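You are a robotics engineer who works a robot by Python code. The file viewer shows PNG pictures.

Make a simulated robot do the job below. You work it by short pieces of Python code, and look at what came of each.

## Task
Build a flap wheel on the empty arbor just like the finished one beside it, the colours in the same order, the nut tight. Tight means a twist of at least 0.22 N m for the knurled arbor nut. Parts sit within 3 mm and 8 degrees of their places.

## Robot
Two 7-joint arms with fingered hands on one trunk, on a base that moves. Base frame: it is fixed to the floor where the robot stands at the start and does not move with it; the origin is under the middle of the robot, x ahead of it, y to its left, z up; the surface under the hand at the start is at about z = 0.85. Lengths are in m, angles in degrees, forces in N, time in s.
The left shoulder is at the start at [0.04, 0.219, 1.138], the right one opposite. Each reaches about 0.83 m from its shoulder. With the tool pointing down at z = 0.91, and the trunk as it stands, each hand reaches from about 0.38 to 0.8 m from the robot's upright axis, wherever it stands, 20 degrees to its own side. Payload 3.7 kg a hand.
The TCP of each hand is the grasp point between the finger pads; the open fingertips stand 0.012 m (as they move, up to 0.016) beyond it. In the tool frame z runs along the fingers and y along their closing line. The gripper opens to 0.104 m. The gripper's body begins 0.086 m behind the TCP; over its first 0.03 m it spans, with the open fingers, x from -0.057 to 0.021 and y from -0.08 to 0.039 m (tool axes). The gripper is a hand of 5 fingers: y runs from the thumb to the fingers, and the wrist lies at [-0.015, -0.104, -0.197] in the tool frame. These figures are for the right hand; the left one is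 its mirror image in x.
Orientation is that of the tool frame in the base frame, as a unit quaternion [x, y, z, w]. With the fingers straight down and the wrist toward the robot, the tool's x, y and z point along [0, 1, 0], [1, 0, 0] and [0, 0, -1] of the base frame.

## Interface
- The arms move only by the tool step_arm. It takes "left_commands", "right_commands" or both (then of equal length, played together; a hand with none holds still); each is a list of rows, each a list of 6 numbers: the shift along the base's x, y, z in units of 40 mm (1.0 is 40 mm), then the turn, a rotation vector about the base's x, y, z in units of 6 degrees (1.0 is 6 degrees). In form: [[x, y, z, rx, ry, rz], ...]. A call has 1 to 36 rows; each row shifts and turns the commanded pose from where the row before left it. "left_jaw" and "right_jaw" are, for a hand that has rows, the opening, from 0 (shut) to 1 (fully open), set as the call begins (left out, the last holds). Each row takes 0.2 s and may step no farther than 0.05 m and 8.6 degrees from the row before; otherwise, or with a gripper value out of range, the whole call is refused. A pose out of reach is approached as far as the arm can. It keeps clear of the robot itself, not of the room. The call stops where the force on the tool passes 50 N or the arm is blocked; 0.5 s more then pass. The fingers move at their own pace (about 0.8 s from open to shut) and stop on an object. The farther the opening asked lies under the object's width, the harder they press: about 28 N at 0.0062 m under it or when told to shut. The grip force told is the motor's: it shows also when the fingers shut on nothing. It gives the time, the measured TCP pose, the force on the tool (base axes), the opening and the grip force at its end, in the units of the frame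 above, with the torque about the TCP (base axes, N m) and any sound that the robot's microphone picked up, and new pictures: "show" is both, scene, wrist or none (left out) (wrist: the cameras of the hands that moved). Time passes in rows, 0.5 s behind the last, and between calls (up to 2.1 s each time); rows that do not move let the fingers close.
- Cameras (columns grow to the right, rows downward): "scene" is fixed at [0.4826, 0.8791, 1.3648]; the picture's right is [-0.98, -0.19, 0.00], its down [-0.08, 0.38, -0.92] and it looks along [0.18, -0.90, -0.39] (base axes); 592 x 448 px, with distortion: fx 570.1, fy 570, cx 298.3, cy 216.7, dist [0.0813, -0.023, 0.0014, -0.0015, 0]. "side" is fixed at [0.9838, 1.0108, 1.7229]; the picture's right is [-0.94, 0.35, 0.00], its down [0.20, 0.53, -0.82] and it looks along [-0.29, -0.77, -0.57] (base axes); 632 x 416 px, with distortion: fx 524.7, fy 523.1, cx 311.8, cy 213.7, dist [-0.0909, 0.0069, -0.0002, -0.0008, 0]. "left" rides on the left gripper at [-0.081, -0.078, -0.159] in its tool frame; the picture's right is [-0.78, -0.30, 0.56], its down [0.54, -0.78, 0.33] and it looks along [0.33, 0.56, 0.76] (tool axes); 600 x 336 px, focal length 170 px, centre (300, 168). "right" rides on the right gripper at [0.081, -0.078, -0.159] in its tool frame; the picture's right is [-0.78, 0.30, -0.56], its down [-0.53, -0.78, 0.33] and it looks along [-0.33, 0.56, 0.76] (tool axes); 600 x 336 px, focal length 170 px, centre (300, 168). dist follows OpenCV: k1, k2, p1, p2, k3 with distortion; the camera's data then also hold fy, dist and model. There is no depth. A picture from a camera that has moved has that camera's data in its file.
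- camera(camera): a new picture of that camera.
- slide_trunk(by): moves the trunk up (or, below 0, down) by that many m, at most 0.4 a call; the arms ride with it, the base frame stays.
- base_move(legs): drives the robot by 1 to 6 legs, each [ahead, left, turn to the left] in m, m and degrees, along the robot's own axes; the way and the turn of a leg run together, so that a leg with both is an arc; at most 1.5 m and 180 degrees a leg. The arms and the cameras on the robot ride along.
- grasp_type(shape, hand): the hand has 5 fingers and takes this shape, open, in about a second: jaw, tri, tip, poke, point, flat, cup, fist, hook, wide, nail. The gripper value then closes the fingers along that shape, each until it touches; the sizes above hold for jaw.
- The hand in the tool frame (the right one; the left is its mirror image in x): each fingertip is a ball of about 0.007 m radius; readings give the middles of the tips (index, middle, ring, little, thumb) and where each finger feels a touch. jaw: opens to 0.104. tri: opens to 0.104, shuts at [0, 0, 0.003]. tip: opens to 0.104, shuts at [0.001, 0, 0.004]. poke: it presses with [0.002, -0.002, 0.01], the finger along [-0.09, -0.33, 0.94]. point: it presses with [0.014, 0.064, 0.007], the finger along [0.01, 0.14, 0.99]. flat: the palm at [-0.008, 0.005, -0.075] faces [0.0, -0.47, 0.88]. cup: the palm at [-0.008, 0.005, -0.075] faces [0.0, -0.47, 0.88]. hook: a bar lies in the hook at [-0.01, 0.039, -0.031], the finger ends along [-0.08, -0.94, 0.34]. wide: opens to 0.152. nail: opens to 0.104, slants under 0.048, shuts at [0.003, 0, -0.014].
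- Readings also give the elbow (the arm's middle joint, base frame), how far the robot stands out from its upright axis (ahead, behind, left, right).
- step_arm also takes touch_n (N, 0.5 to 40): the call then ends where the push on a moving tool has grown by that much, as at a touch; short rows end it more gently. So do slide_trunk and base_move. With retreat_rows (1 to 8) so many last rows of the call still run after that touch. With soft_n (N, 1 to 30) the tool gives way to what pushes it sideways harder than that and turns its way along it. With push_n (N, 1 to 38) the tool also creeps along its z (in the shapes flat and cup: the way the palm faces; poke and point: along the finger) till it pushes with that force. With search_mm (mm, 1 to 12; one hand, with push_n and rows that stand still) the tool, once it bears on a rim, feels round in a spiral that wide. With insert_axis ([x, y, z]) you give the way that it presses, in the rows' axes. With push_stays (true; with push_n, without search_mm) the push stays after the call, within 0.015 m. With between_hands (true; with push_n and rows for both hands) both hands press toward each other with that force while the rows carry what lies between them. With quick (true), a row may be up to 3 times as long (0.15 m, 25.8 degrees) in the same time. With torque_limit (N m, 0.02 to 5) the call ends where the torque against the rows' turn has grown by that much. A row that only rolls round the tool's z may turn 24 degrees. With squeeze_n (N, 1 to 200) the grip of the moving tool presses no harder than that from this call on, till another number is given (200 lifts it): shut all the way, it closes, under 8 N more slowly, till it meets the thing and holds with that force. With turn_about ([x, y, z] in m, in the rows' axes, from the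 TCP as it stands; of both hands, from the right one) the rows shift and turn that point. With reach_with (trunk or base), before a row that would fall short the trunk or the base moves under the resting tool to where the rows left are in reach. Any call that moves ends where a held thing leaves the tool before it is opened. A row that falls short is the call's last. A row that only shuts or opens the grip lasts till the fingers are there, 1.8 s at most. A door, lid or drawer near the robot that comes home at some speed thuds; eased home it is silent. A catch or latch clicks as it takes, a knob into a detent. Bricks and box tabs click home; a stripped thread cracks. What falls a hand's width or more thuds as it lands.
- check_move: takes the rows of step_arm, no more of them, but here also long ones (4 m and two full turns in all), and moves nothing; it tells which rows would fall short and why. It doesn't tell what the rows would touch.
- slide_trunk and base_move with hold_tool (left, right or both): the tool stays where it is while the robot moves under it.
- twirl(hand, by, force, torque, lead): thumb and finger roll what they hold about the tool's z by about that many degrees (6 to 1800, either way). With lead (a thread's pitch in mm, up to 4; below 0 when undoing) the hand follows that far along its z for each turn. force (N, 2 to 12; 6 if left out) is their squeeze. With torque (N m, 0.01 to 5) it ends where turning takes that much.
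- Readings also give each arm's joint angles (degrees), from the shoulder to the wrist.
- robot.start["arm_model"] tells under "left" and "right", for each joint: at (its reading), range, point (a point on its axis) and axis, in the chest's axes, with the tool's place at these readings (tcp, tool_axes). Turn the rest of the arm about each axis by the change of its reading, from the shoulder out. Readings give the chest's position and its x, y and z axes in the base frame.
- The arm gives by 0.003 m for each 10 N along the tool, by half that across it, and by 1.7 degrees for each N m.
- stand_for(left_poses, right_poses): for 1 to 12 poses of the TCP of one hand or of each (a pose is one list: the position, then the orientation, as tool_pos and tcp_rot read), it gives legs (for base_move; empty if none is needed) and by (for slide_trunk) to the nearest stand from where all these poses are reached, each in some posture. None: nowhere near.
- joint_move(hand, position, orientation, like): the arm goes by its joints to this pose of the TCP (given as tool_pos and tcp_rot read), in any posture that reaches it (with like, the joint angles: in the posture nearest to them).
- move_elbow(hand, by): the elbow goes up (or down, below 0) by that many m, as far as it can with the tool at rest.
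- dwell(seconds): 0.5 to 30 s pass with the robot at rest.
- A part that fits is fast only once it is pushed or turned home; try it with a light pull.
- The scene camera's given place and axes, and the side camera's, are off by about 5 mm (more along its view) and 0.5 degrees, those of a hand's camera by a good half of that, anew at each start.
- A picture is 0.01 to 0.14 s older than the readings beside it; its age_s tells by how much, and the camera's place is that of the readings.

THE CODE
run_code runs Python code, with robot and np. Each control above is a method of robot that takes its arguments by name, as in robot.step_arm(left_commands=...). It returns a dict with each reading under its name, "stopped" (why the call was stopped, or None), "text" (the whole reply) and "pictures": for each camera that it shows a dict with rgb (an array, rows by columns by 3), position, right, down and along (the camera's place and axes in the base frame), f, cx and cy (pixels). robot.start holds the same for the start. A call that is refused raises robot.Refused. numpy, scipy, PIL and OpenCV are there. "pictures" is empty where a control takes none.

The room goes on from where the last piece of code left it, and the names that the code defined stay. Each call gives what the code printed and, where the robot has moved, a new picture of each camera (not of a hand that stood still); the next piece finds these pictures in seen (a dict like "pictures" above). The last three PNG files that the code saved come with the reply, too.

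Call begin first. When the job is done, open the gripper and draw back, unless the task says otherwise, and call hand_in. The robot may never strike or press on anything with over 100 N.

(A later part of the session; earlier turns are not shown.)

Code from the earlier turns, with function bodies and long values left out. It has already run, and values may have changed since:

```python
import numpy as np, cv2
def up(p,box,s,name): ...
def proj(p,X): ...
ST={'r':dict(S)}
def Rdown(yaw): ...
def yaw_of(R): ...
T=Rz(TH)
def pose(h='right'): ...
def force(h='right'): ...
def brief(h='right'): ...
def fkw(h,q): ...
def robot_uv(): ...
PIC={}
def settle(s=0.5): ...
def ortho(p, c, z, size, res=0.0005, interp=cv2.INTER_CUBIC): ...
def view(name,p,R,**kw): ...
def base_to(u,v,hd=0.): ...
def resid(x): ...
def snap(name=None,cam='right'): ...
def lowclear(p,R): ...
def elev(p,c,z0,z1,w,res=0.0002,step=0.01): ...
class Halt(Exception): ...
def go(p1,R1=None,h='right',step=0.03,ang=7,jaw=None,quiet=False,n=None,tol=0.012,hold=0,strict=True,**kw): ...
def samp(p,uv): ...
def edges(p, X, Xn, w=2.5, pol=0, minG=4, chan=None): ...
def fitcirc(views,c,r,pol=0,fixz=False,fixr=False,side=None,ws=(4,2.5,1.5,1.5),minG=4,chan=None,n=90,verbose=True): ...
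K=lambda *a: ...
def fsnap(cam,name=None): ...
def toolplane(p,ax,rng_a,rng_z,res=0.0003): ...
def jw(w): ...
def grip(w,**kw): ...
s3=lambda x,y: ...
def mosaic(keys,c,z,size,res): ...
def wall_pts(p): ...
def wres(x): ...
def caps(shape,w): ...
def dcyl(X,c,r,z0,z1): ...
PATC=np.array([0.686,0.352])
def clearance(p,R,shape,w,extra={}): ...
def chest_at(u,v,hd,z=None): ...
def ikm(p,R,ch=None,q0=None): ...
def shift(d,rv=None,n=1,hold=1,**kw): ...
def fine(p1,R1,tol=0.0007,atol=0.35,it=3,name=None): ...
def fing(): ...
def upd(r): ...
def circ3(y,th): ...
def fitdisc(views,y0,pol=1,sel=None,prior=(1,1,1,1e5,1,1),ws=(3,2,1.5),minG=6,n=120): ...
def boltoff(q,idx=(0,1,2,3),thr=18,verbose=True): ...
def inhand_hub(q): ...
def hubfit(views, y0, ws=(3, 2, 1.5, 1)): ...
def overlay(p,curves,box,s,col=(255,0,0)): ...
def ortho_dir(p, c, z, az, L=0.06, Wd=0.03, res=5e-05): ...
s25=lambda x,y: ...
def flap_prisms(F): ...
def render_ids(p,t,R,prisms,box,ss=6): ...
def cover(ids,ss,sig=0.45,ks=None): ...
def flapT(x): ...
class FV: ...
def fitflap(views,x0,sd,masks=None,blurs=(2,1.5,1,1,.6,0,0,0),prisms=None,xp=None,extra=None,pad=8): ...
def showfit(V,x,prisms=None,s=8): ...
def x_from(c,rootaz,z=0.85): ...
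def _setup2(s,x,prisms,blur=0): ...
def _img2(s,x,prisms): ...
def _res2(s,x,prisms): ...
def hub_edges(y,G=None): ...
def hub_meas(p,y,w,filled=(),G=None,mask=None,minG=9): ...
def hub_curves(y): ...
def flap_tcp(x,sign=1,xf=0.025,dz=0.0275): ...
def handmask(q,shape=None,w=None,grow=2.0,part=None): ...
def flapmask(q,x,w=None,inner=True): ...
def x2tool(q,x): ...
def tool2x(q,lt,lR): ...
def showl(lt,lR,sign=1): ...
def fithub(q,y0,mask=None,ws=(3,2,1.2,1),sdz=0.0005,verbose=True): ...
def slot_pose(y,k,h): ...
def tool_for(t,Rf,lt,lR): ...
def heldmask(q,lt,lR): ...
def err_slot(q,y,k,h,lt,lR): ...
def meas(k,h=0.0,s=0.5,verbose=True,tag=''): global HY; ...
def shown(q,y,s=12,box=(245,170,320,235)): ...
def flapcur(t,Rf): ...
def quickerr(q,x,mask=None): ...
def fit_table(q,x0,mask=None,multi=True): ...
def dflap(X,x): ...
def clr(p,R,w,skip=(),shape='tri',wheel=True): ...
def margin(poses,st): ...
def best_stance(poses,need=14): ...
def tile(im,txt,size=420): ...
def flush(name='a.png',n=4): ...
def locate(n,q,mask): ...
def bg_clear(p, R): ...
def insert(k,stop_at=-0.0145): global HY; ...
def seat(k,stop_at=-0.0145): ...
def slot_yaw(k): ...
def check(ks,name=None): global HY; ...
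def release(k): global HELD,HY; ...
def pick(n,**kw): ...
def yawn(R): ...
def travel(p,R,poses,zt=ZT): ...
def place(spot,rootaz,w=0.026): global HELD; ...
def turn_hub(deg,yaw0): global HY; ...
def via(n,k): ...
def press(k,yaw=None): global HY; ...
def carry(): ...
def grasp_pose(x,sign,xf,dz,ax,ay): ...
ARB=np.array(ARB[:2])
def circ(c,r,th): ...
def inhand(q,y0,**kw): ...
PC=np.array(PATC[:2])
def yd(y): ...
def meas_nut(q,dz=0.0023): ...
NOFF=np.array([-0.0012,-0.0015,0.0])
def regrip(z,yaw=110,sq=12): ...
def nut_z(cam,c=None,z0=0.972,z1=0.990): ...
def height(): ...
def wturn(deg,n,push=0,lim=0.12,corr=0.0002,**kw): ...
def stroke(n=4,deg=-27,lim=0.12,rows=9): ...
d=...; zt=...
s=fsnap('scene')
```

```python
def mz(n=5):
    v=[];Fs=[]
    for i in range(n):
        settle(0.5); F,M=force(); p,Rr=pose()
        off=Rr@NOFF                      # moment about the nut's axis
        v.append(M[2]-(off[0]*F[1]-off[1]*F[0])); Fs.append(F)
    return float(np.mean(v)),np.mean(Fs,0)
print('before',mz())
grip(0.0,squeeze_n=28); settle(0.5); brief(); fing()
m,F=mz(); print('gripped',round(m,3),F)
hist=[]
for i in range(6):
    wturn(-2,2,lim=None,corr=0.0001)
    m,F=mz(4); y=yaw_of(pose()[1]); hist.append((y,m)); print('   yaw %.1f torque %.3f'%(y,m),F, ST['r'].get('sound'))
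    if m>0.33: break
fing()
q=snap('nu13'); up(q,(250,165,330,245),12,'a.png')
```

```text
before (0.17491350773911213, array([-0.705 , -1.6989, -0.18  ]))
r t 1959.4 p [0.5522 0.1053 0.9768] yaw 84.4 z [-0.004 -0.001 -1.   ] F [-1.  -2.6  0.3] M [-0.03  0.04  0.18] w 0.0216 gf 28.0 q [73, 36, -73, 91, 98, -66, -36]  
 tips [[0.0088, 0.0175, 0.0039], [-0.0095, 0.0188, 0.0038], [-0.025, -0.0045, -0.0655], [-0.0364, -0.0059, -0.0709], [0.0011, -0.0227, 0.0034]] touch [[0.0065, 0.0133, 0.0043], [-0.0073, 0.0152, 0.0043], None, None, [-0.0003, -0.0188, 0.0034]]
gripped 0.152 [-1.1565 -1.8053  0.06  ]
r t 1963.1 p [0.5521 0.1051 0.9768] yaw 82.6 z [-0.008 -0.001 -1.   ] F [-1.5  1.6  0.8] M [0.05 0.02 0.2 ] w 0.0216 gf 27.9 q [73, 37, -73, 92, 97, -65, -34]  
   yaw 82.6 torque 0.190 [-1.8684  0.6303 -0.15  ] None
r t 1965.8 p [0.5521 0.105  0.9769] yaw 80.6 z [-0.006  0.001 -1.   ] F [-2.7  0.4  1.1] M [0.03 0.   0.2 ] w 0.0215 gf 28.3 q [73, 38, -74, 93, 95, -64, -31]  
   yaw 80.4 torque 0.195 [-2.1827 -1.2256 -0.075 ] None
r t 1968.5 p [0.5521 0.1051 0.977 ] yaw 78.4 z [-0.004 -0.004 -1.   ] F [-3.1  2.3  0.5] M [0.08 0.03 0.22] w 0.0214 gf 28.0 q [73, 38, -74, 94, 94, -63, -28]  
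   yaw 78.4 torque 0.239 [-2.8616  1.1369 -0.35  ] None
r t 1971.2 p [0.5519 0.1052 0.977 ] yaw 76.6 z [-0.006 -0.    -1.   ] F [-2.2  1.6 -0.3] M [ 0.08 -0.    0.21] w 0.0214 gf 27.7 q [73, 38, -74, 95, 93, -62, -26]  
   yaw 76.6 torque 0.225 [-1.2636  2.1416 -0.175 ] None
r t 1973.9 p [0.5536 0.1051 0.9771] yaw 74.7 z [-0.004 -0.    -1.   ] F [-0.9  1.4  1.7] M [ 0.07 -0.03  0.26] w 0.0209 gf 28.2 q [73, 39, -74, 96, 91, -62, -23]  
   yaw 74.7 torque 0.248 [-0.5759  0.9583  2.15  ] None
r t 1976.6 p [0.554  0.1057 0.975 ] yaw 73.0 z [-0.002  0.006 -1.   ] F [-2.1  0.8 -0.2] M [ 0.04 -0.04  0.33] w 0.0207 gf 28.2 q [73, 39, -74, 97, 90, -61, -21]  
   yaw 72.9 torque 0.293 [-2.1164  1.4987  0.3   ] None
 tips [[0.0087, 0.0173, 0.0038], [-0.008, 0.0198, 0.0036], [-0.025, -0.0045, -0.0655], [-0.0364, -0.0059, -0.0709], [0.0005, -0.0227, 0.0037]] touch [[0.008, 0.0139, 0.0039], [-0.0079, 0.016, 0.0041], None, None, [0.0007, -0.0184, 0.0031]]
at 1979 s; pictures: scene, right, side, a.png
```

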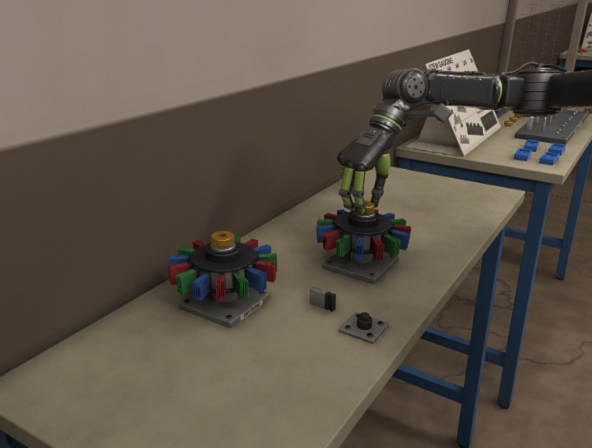

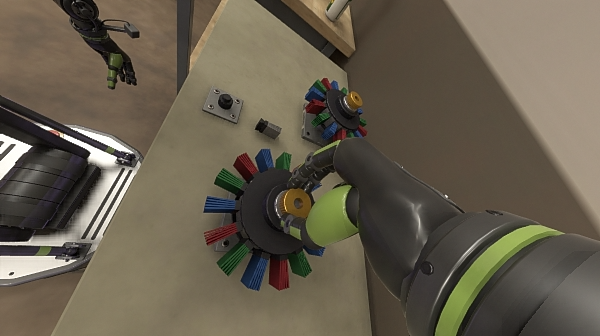

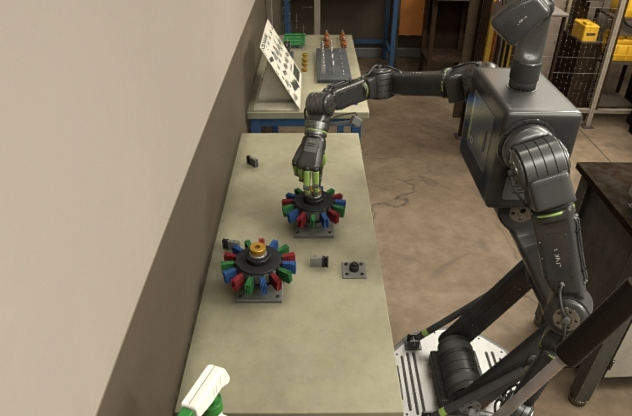

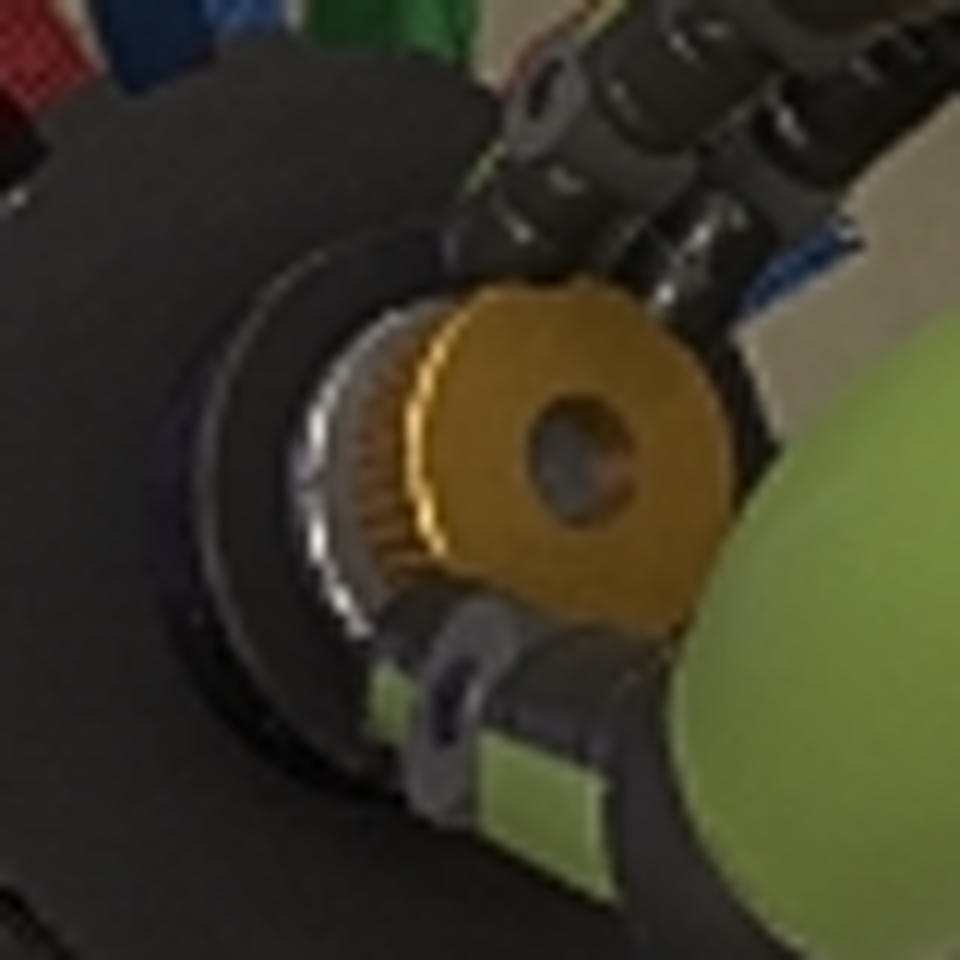

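```python
for i in range(5):
    wturn(-2,2,lim=None,corr=0.0001)
    m,F=mz(5); y=yaw_of(pose()[1]); hist.append((y,m)); print('   yaw %.1f torque %.3f'%(y,m),F, [k for k in ST['r'] if 'sound' in k.lower() or 'hear' in k.lower()])
    if m>0.35: break
m,F=mz(10); print('held torque',round(m,3)); fing()
```

```text
r t 1979.4 p [0.554  0.1059 0.975 ] yaw 70.6 z [-0.004 -0.002 -1.   ] F [-2.7 -0.2  0.3] M [ 0.02 -0.02  0.28] w 0.021 gf 27.9 q [73, 39, -75, 98, 88, -60, -17]  
   yaw 70.6 torque 0.292 [-1.8011 -0.5523 -0.24  ] []
r t 1982.6 p [0.5545 0.1064 0.9755] yaw 68.6 z [-0.004  0.    -1.   ] F [-2.  -0.3  0.8] M [0.01 0.03 0.33] w 0.021 gf 27.7 q [73, 40, -75, 98, 86, -60, -14]  
   yaw 68.6 torque 0.334 [-2.1575  0.6172  0.12  ] []
r t 1986.0 p [0.553  0.106  0.9756] yaw 66.8 z [-0.006 -0.002 -1.   ] F [-0.2  1.9 -1.5] M [ 0.04 -0.    0.33] w 0.0212 gf 28.3 q [73, 40, -75, 100, 85, -60, -11]  
   yaw 66.7 torque 0.325 [-1.267   2.1082 -0.64  ] []
r t 1989.2 p [0.5525 0.1062 0.9756] yaw 65.1 z [-0.01   0.002 -1.   ] F [-1.6  3.7 -0.4] M [0.01 0.   0.37] w 0.0211 gf 27.6 q [73, 40, -75, 100, 83, -59, -9]  
   yaw 64.6 torque 0.359 [-3.1359  2.4711  0.3   ] []
held torque 0.235
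 tips [[0.0093, 0.0166, 0.0037], [-0.0057, 0.0199, 0.0029], [-0.025, -0.0045, -0.0655], [-0.0364, -0.0059, -0.0709], [-0.0001, -0.0231, 0.0031]] touch [[0.007, 0.0122, 0.0036], [-0.0062, 0.0156, 0.0038], None, None, [0.0, -0.0176, 0.0029]]
at 1997 s; pictures: scene, right, side
```

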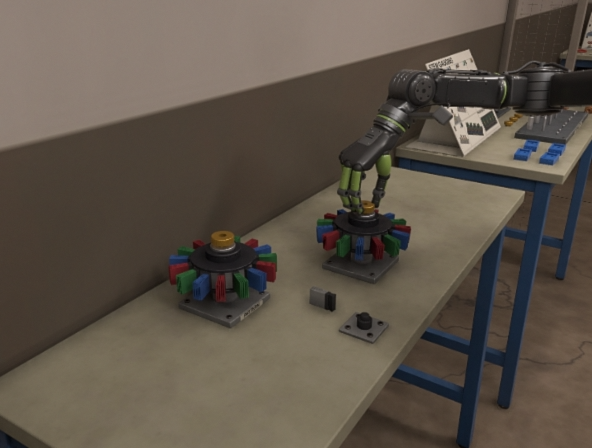

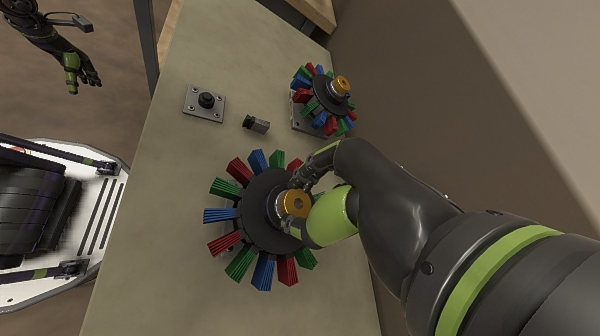

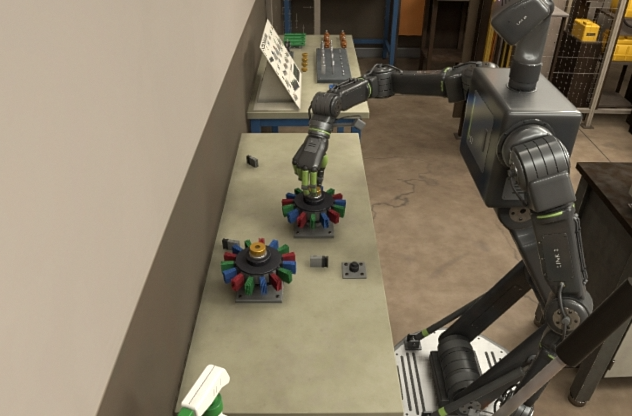

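```python
print(list(ST['r'].keys()))
print(ST['r']['text'][:700])
for i in range(6):
    settle(0.5); brief()
fing()
q=snap('nu14')
for k in ('nu13','nu14'): tile(overlay(PIC[k],[],(255,170,325,240),11),k,size=800)
flush('a.png',2)
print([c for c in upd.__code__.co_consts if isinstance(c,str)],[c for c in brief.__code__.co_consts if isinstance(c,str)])
```

```text
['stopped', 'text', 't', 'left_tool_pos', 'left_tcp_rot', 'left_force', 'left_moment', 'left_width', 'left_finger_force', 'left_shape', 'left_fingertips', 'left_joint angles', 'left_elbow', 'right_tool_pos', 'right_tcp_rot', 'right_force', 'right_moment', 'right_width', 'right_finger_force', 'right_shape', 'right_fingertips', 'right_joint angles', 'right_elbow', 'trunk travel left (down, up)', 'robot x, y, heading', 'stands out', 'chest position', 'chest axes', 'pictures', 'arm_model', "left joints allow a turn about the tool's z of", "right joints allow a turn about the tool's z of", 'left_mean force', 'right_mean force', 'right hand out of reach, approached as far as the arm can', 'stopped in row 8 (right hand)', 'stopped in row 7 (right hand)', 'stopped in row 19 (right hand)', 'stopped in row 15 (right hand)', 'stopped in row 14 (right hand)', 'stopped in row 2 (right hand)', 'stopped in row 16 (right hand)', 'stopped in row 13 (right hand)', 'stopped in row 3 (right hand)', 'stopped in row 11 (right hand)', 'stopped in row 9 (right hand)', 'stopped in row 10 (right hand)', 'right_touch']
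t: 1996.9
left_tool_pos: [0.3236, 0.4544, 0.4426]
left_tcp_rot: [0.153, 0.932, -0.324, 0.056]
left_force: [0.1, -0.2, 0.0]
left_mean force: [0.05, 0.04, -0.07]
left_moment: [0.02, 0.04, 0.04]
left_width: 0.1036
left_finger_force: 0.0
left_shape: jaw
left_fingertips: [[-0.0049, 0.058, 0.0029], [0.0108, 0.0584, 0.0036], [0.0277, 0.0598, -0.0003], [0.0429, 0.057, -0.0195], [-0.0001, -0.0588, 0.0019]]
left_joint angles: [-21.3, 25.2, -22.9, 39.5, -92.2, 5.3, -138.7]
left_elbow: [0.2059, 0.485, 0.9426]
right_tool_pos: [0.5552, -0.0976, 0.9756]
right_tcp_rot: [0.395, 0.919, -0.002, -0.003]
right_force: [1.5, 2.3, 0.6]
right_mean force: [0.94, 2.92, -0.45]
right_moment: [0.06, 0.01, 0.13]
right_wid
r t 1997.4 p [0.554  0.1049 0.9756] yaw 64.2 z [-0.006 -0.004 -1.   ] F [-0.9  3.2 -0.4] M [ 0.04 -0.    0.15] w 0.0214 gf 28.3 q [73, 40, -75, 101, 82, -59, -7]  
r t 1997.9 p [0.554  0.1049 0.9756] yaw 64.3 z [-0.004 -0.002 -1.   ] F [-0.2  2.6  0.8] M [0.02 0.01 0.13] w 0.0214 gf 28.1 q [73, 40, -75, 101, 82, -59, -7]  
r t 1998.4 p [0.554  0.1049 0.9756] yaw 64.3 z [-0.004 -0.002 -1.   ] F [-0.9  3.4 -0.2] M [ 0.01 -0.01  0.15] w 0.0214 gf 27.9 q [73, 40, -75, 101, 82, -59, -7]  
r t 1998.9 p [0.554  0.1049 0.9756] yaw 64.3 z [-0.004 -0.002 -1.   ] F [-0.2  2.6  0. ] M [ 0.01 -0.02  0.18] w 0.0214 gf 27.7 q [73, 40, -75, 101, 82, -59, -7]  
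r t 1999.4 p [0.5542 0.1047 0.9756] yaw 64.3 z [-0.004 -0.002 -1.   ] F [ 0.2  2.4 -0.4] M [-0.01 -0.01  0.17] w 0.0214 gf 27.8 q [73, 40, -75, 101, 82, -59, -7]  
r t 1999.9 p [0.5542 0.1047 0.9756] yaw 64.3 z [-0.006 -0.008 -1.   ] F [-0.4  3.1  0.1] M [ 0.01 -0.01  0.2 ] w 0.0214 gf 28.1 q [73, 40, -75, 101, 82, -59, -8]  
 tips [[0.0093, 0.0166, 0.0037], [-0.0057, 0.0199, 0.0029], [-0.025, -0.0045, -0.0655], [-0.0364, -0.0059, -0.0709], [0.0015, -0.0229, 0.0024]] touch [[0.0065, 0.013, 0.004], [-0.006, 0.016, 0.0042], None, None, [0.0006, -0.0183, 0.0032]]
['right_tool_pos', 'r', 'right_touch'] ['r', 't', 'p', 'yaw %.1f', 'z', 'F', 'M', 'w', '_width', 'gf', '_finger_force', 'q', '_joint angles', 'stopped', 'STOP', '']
at 2000 s; pictures: scene, side, a.png
```

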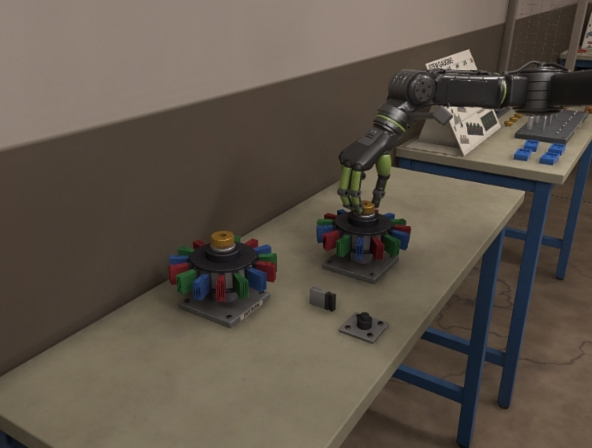

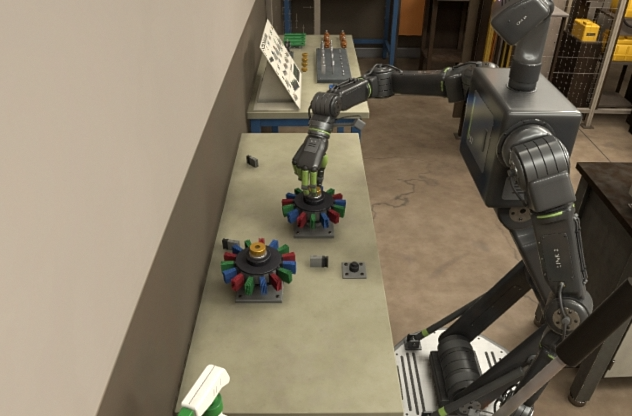

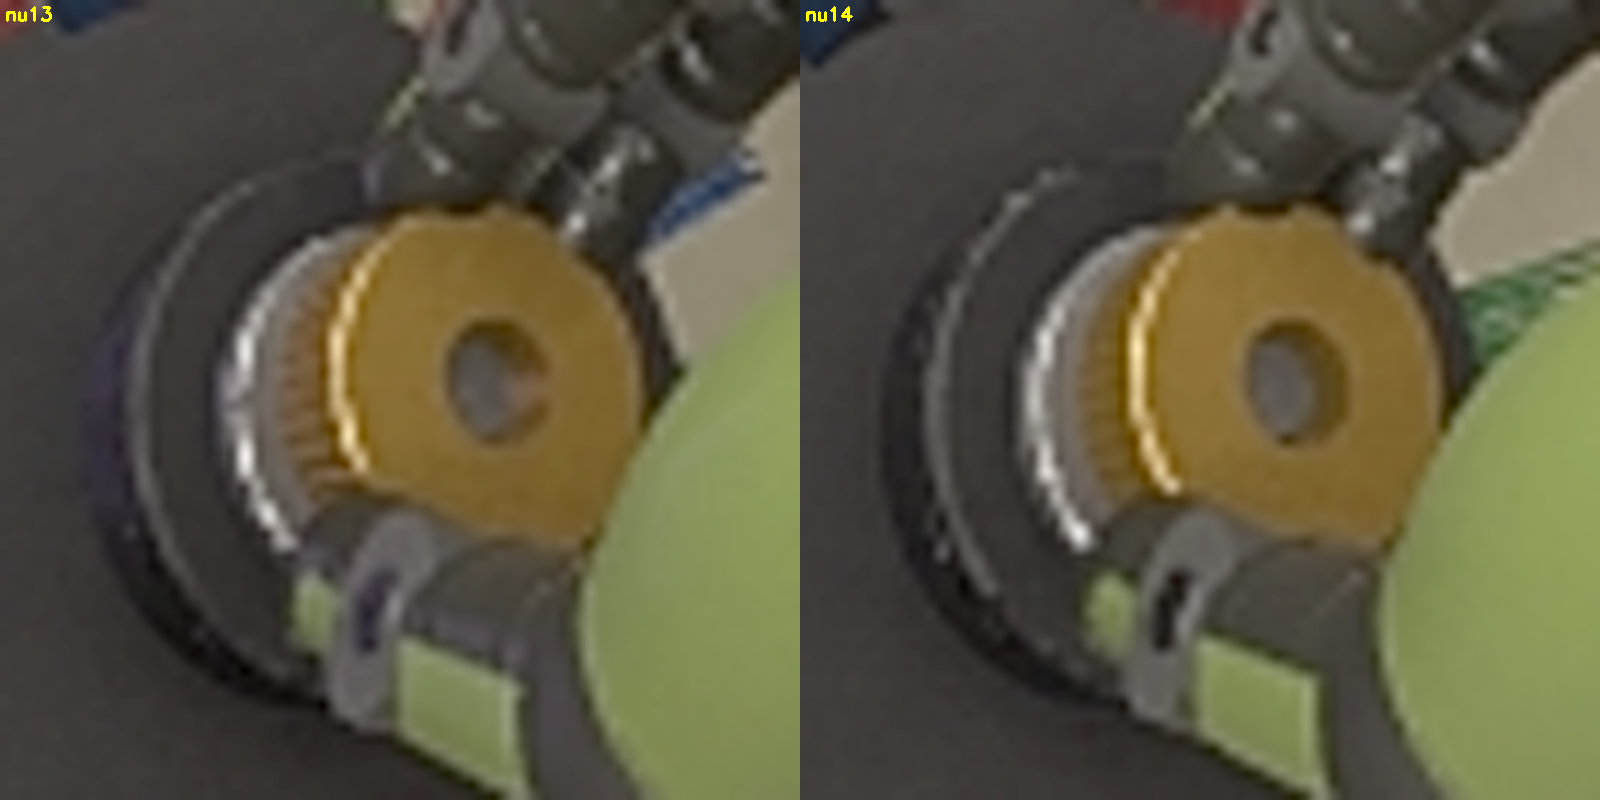

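```python
grip(0.050); settle(0.5); m0,F=mz(8); print('zero',round(m0,3),F)
q=regrip(0.9752,yaw=64,sq=28); m,F=mz(5); fing()
y0=yaw_of(pose()[1]); print('start yaw %.1f torque %.3f'%(y0,m),F)
qa=snap('nu15')
for i in range(10):
    wturn(-1.2,1,lim=None,corr=0.0001)
    m,F=mz(4); y=yaw_of(pose()[1]); print('   turned %.1f torque %.3f'%(y0-y,m),F)
    if m>0.30: break
fing(); print([k for k in ST['r'] if 'sound' in k.lower() or 'mic' in k.lower() or 'hear' in k.lower()])
qb=snap('nu16')
for k in ('nu15','nu16'): tile(overlay(PIC[k],[],(255,170,325,240),11),k,size=800)
flush('a.png',2)
```

```text
zero 0.009 [ 0.0122 -0.2092  0.0125]
r t 2012.1 p [0.5558 0.1034 0.9736] yaw 64.0 z [ 0.004  0.006 -1.   ] F [-0.7 -1.3  0.6] M [-0.   -0.02  0.02] w 0.025 gf 18.9 q [72, 40, -75, 101, 82, -59, -8]  
 tips [[0.0086, 0.0183, 0.0038], [-0.0089, 0.0204, 0.0037], [-0.0246, -0.0056, -0.0652], [-0.0369, -0.0063, -0.0703], [-0.0003, -0.0235, 0.0029]] touch [[0.0064, 0.0149, 0.0046], [-0.0057, 0.0151, 0.0047], None, None, [0.0004, -0.0186, 0.0025]]
start yaw 64.0 torque -0.022 [-0.8169 -0.9501  0.22  ]
r t 2015.9 p [0.5551 0.104  0.9742] yaw 62.5 z [-0.002  0.    -1.   ] F [ 1.9 -1.6 -2.1] M [ 0.03 -0.01  0.02] w 0.0247 gf 23.8 q [73, 40, -75, 101, 81, -59, -5]  
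   turned 1.4 torque 0.071 [-0.1339 -2.6162  0.125 ]
r t 2018.4 p [0.5545 0.1041 0.9738] yaw 61.9 z [-0.002  0.006 -1.   ] F [ 1.3 -2.6  0. ] M [ 0.03 -0.03  0.08] w 0.0222 gf 28.3 q [72, 40, -75, 102, 80, -59, -4]  
   turned 2.3 torque 0.084 [ 0.5952 -1.6459 -0.425 ]
r t 2021.3 p [0.5539 0.1044 0.9747] yaw 60.5 z [-0.002  0.006 -1.   ] F [1.6 0.1 0.1] M [ 0.04 -0.04  0.11] w 0.0223 gf 27.9 q [72, 41, -75, 102, 79, -59, -2]  
   turned 3.5 torque 0.134 [ 0.6788 -1.1599  0.35  ]
r t 2023.9 p [0.5531 0.1051 0.9742] yaw 59.6 z [-0.002  0.002 -1.   ] F [-2.2 -0.8 -0.2] M [ 0.08 -0.03  0.26] w 0.0221 gf 28.4 q [72, 41, -75, 102, 78, -59, 0]  
   turned 4.4 torque 0.270 [-2.5283 -1.089  -0.4   ]
r t 2026.9 p [0.5548 0.1058 0.9751] yaw 58.7 z [-0.004  0.004 -1.   ] F [-3.2 -0.3  0. ] M [0.02 0.01 0.31] w 0.0217 gf 28.1 q [72, 41, -75, 103, 78, -59, 1]  
   turned 5.3 torque 0.365 [-2.6807  0.163   0.1   ]
 tips [[0.0069, 0.0177, 0.0045], [-0.0102, 0.0204, 0.0035], [-0.0261, -0.0043, -0.065], [-0.0369, -0.0063, -0.0703], [-0.0021, -0.0234, 0.0025]] touch [[0.0054, 0.015, 0.0042], [-0.0077, 0.0163, 0.0034], None, None, [-0.0007, -0.0186, 0.0035]]
[]
at 2029 s; pictures: scene, right, side, a.png
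```

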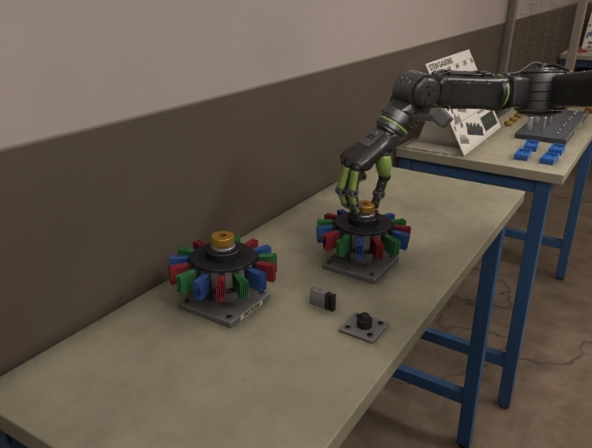

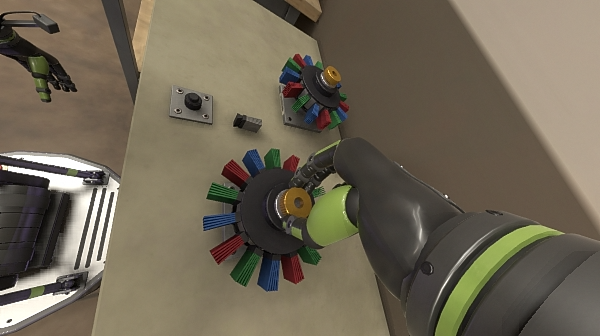

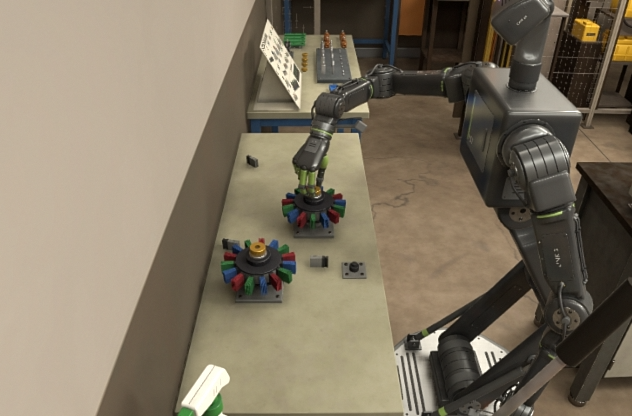

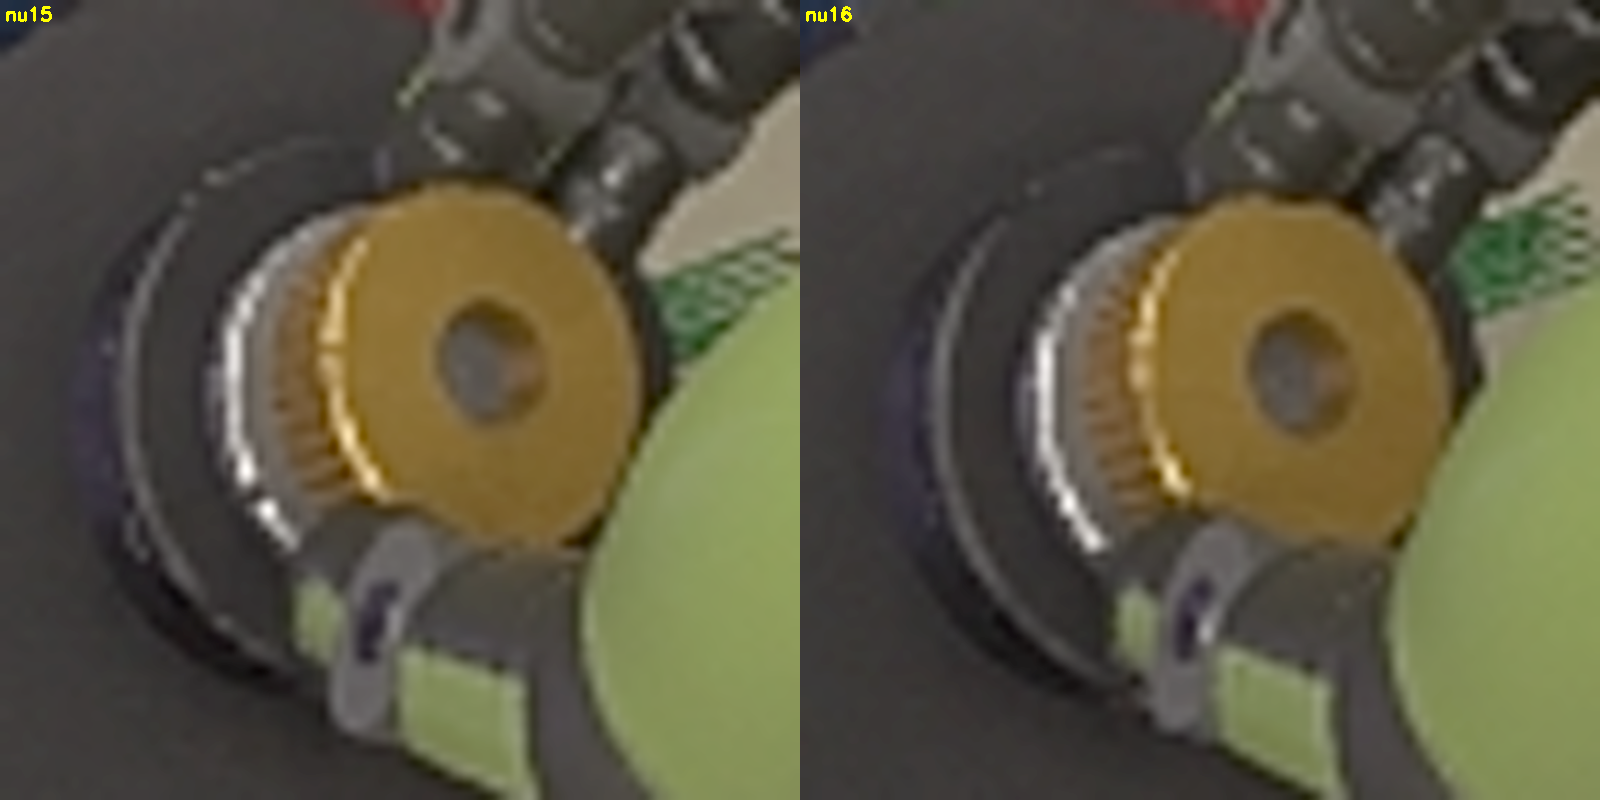

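```python
grip(0.056); settle(0.5); brief(); fing()
shift([0,0,0.05],n=5,hold=1); brief()
PC=np.array(PATC[:2])
st=tuple(robot_uv())
offs=[(np.array([0.06,-0.04]),1.03,60),(np.array([0.0,-0.075]),1.015,60),(np.array([-0.01,-0.02]),1.015,30)]
for o,z,y in offs:
    print([ (round(float(margin([(np.r_[c+o,z],Rdown(y))],st))), clr(np.r_[c+o,z],Rdown(y),0.056)) for c in (ARB,PC)])
zt,s,d=height(); print('pattern',nut_z(s,PC,0.965,0.988),nut_z(d,PC,0.965,0.988))
tile(elev(s,ARB,0.86,1.0,0.14,res=0.000175,step=0.01),'ours',size=800); tile(elev(s,PC,0.86,1.0,0.14,res=0.000175,step=0.01),'pattern',size=800); flush('b.png',2)
```

```text
r t 2031.7 p [0.5553 0.1043 0.9743] yaw 57.9 z [-0.002  0.002 -1.   ] F [-0.3  0.4  0.5] M [ 0.   -0.01 -0.02] w 0.0559 gf 0.0 q [72, 41, -75, 103, 77, -59, 2]  
 tips [[0.0079, 0.0354, 0.0031], [-0.0089, 0.0349, 0.0043], [-0.0246, -0.0067, -0.055], [-0.0365, -0.008, -0.0618], [-0.0005, -0.0378, 0.0028]] touch None
r t 2033.1 p [0.5555 0.1034 1.0245] yaw 57.9 z [-0.002  0.002 -1.   ] F [ 0.3 -0.6  0.6] M [-0.01 -0.    0.  ] w 0.0559 gf 0.1 q [78, 41, -74, 103, 82, -63, 3]  
[(51, (75.8, 'arb')), (-99, (18.6, 'wall'))]
[(42, (44.8, 'arb')), (18, (29.4, 'pat'))]
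[(30, (33.0, 'arb')), (12, (27.0, 'pat'))]
nut top 0.9768 0.9771
pattern 0.9755810838533936 0.9753706952556876
at 2033 s; pictures: scene, right, side, b.png
```

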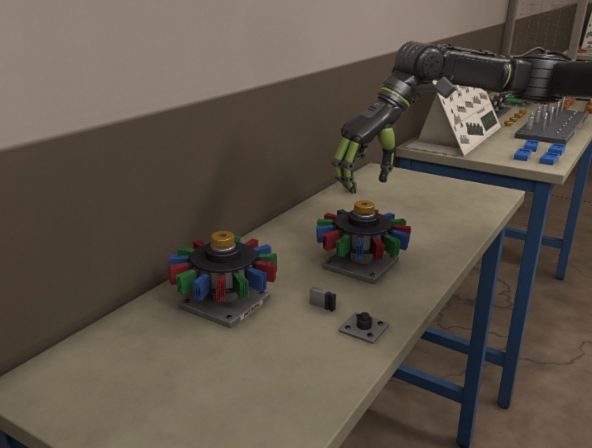

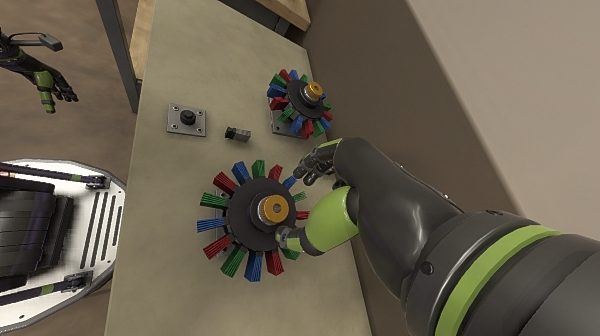

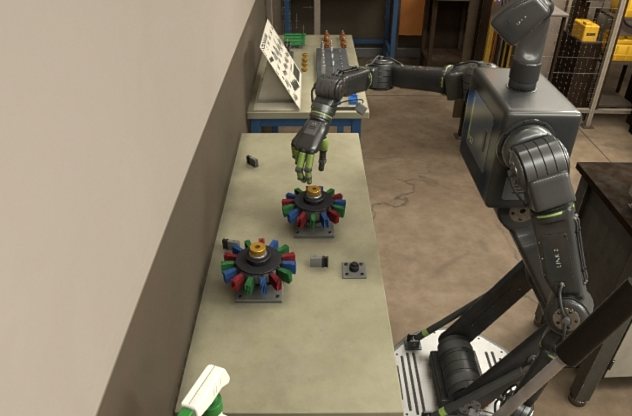

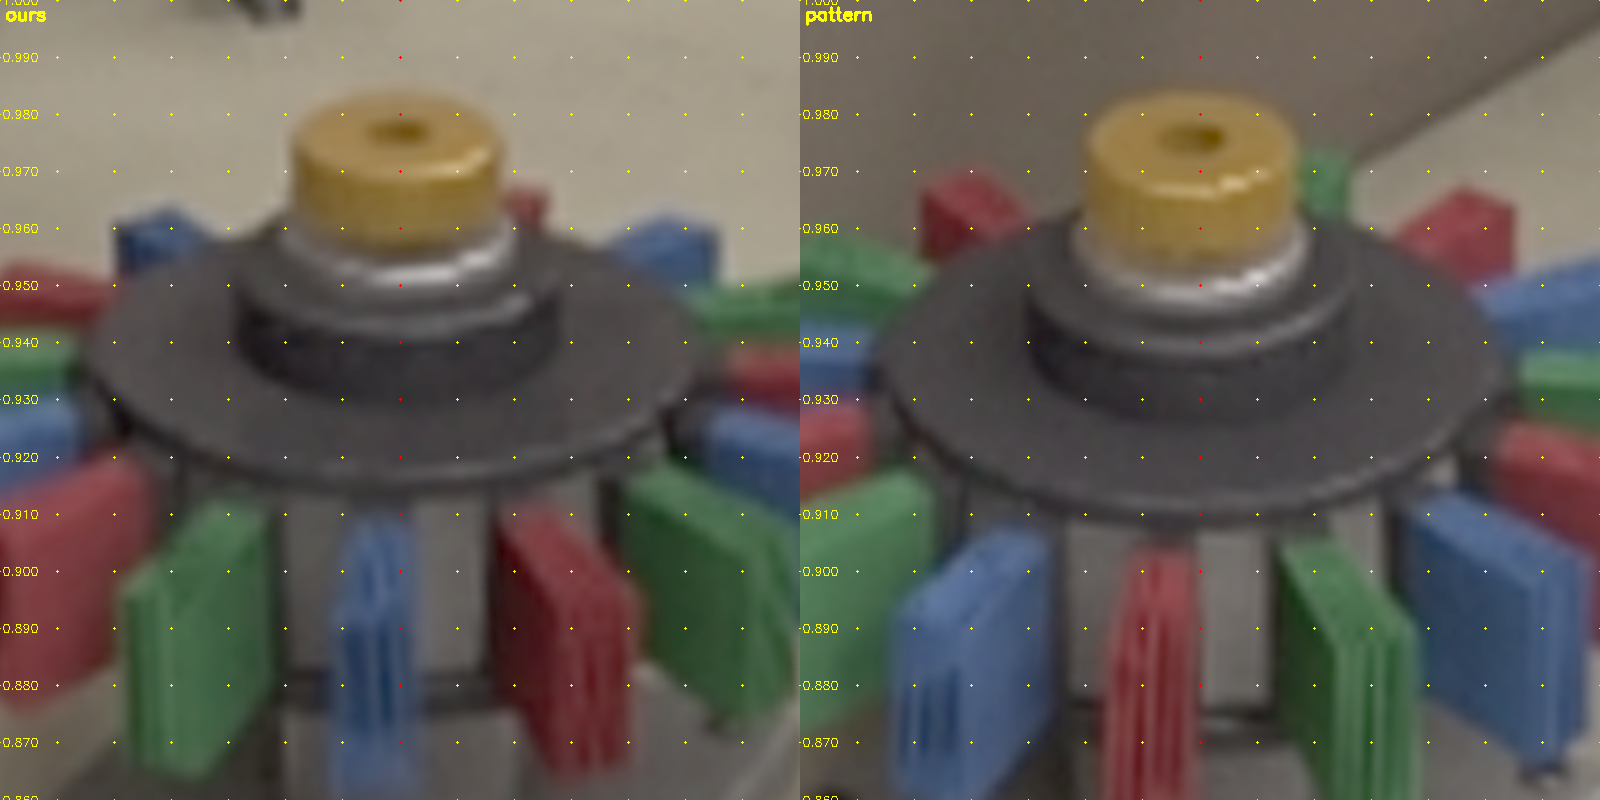

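```python
st=tuple(robot_uv())
offs=[(np.array([0.0,-0.10]),1.03,15),(np.array([-0.02,-0.075]),1.025,60),(np.array([-0.04,-0.01]),1.025,45)]
ok=True
for o,z,y in offs:
    r=[ (round(float(margin([(np.r_[c+o,z],Rdown(y))],st))), clr(np.r_[c+o,z],Rdown(y),0.056)) for c in (ARB,PC)]
    print(r)
base_to(0.10,0.25,0); st=tuple(robot_uv()); print(st)
for o,z,y in offs:
    print([ round(float(margin([(np.r_[c+o,z],Rdown(y))],st))) for c in (ARB,PC)])
VV={}
for nm,c in (('ours',ARB),('pat',PC)):
    VV[nm]=[view('fin_%s%d'%(nm,i),np.r_[c+o,z],Rdown(y)) for i,(o,z,y) in enumerate(offs)]
    print(nm,'nut hole',fitcirc(VV[nm],np.r_[c,0.976],0.006,verbose=False),'flange',fitcirc(VV[nm],np.r_[c,0.938],0.0533,verbose=False))
for nm,c in (('ours',ARB),('pat',PC)):
    for q in VV[nm]:
        u0,v0=np.ravel(proj(q,np.r_[c,0.93]))[:2]
        tile(overlay(q,[],(int(u0-70),int(v0-70),int(u0+70),int(v0+70)),4),nm,size=560)
flush('a.png',3)
```

```text
[(28, (83.0, 'wheel')), (24, (70.5, 'pat'))]
[(37, (52.5, 'arb')), (24, (38.8, 'pat'))]
[(27, (42.2, 'arb')), (16, (37.0, 'pat'))]
base [ 0.1025  0.2499 -0.3   ] None
(np.float64(0.10249750883245828), np.float64(0.24986026231303798), np.float64(-0.3000000000000007))
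[21, 40]
[31, 41]
[18, 33]
r t 2037.9 p [0.5575 0.0016 1.032 ] yaw 14.8 z [ 0.     0.004 -1.   ] F [0.4 0.1 0.2] M [-0.    0.04 -0.01] w 0.0559 gf 0.1 q [74, 69, -69, 123, 65, -69, 41]  
r t 2040.2 p [0.5354 0.0295 1.0256] yaw 60.1 z [ 0.006 -0.    -1.   ] F [ 0.1  0.8 -0.2] M [ 0.01  0.01 -0.02] w 0.0559 gf 0.0 q [73, 68, -69, 114, 97, -62, -18]  
r t 2042.4 p [0.5152 0.0915 1.0205] yaw 45.1 z [-0.001  0.004 -1.   ] F [0.5 0.1 0.4] M [-0.04  0.    0.01] w 0.0559 gf 0.0 q [75, 62, -73, 126, 75, -62, 20]  
ours nut hole [0.5573 0.1031 0.9736 0.0062] flange [0.5564 0.1033 0.9389 0.0531]
r t 2045.5 p [0.687  0.2522 1.0314] yaw 15.3 z [-0.003  0.004 -1.   ] F [ 0.5 -0.1  0.2] M [ 0.02 -0.02  0.  ] w 0.0559 gf 0.0 q [83, 17, -77, 83, 54, -75, 51]  
r t 2047.9 p [0.6664 0.279  1.0241] yaw 59.5 z [ 0.004 -0.004 -1.   ] F [-0.8  0.2  0.3] M [0.01 0.01 0.  ] w 0.0559 gf 0.0 q [80, 17, -73, 76, 79, -64, -4]  
r t 2049.5 p [0.6452 0.3444 1.0272] yaw 45.2 z [ 0.002 -0.    -1.   ] F [-1.1 -0.5  0.7] M [ 0.02 -0.02  0.01] w 0.0559 gf 0.1 q [82, 9, -78, 79, 65, -65, 25]  
pat nut hole [0.6869 0.3526 0.9748 0.0062] flange [0.6859 0.3525 0.94   0.0527]
at 2050 s; pictures: scene, right, left, side, a.png
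```

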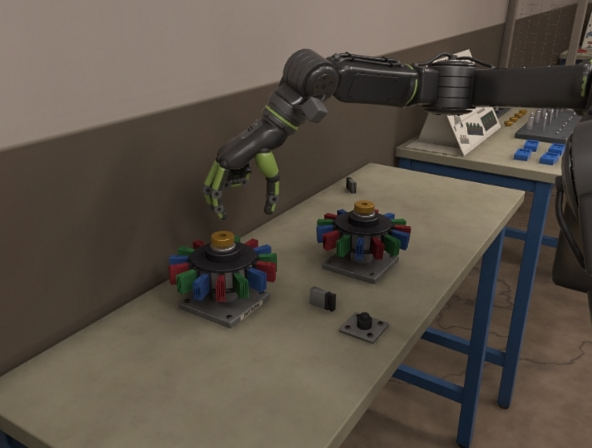

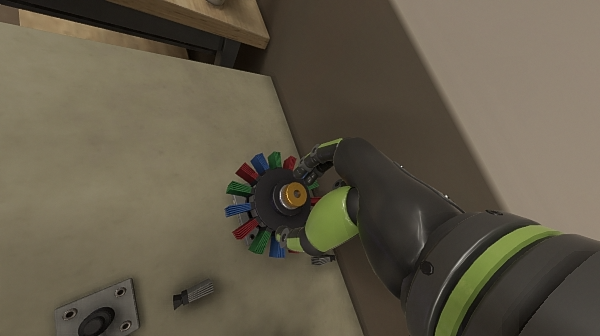

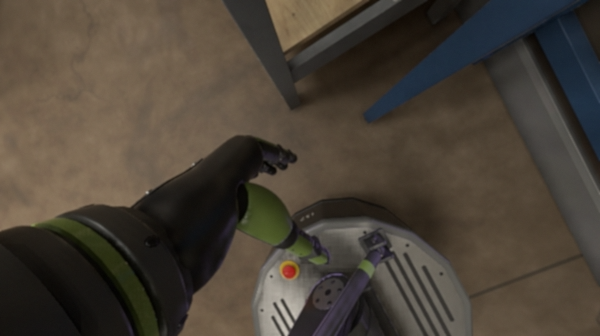

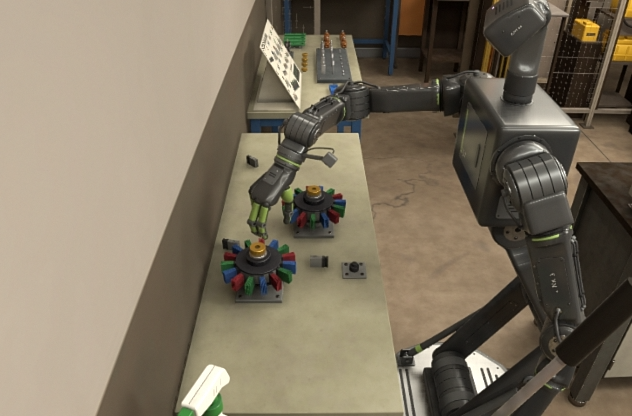

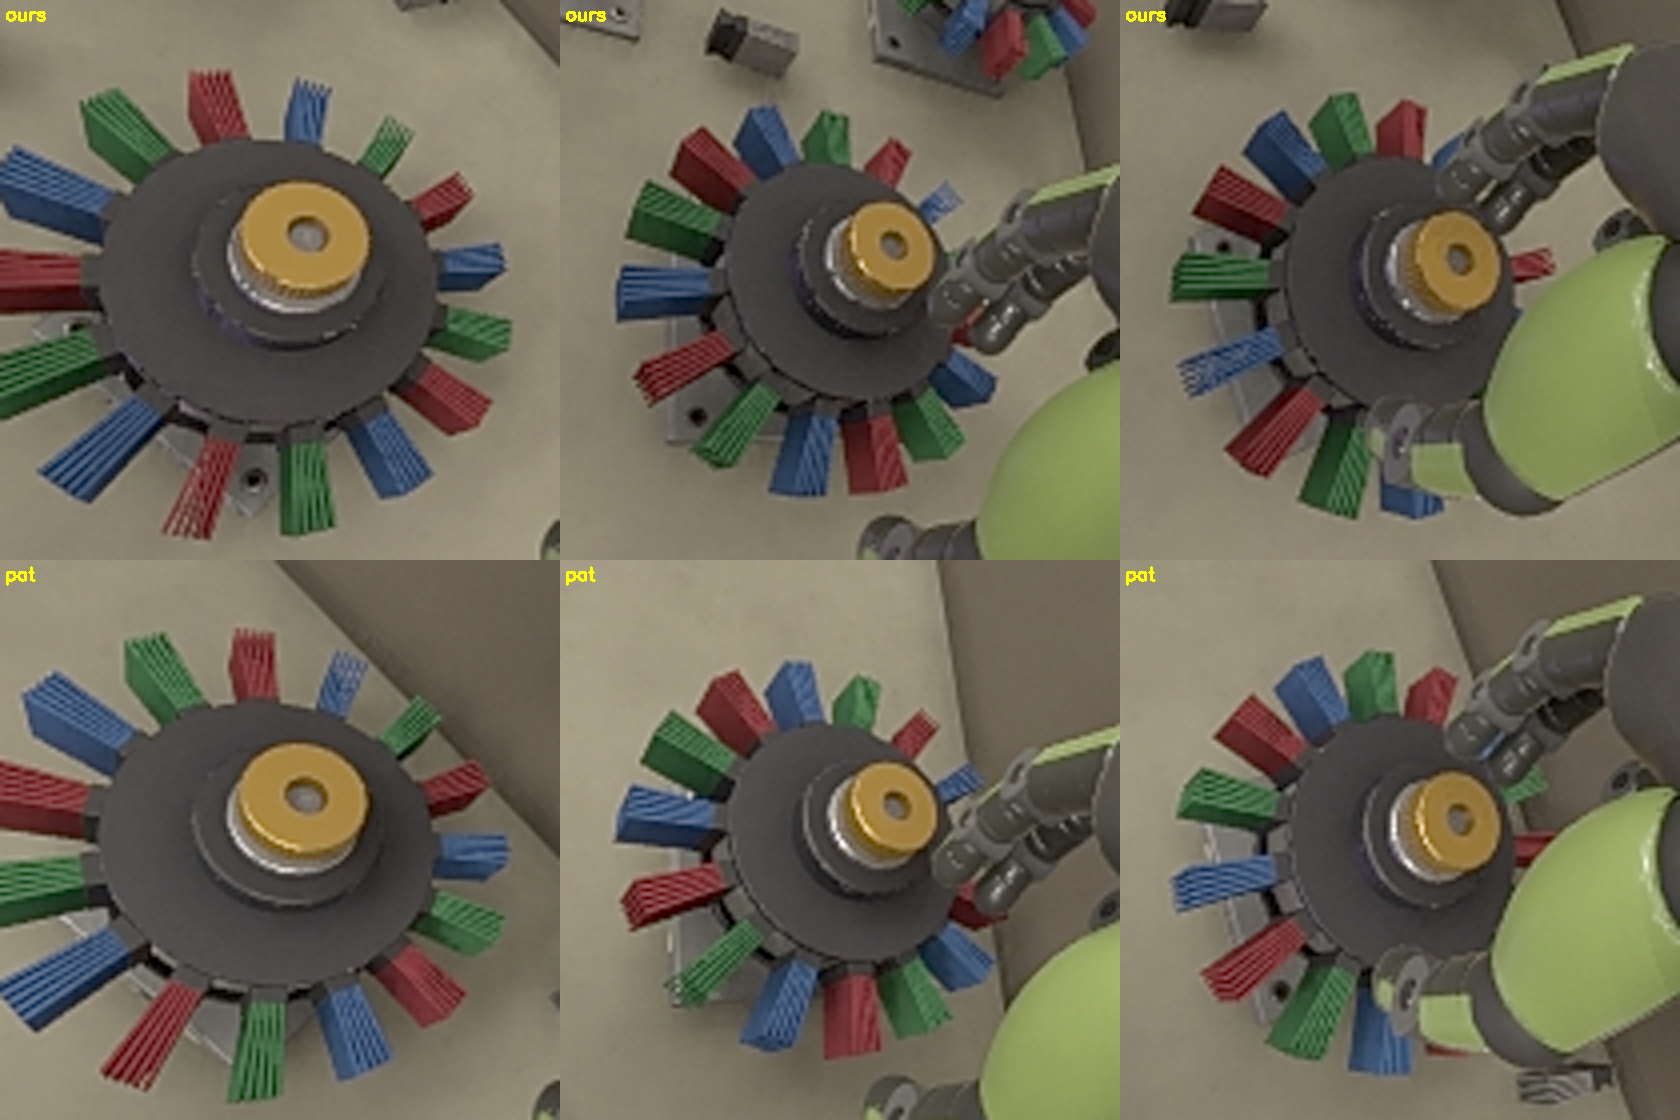

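```python
import cv2
def flap_phase(q,c,z=0.9325):
    out=[]
    th=np.radians(np.arange(0,360,0.25))
    for r in (0.078,0.082):
        X=np.c_[c[0]+r*np.cos(th),c[1]+r*np.sin(th),np.full(len(th),z)]
        uv=proj(q,X).astype(np.float32)
        px=cv2.remap(q['rgb'].astype(np.float32),uv[None,:,0],uv[None,:,1],cv2.INTER_LINEAR)[0]
        out.append(px)
    return np.degrees(th),np.mean(out,0)
CC={'ours':np.array([0.5564,0.1033]),'pat':np.array([0.6859,0.3525])}
for nm in ('ours','pat'):
    q=VV[nm][0]; c=CC[nm]
    im=ortho(q,c,0.9325,0.2,res=0.00025)
    tile(np.asarray(im),nm,size=800)
    th,px=flap_phase(q,c)
    R_,G_,B_=px.T
    for cn,m in (('R',R_>1.45*np.maximum(G_,B_)),('G',G_>1.2*np.maximum(R_,B_)),('B',B_>1.2*np.maximum(R_,G_))):
        ph=np.degrees(np.angle(np.exp(5j*np.radians(th[m])).sum()))/5%72
        print(nm,cn,round(ph,1),m.sum())
flush('a.png',2)
```

```text
ours R 64.1 238
ours G 16.1 226
ours B 40.1 213
pat R 54.0 254
pat G 5.9 249
pat B 30.0 226
at 2050 s; pictures: a.png
```

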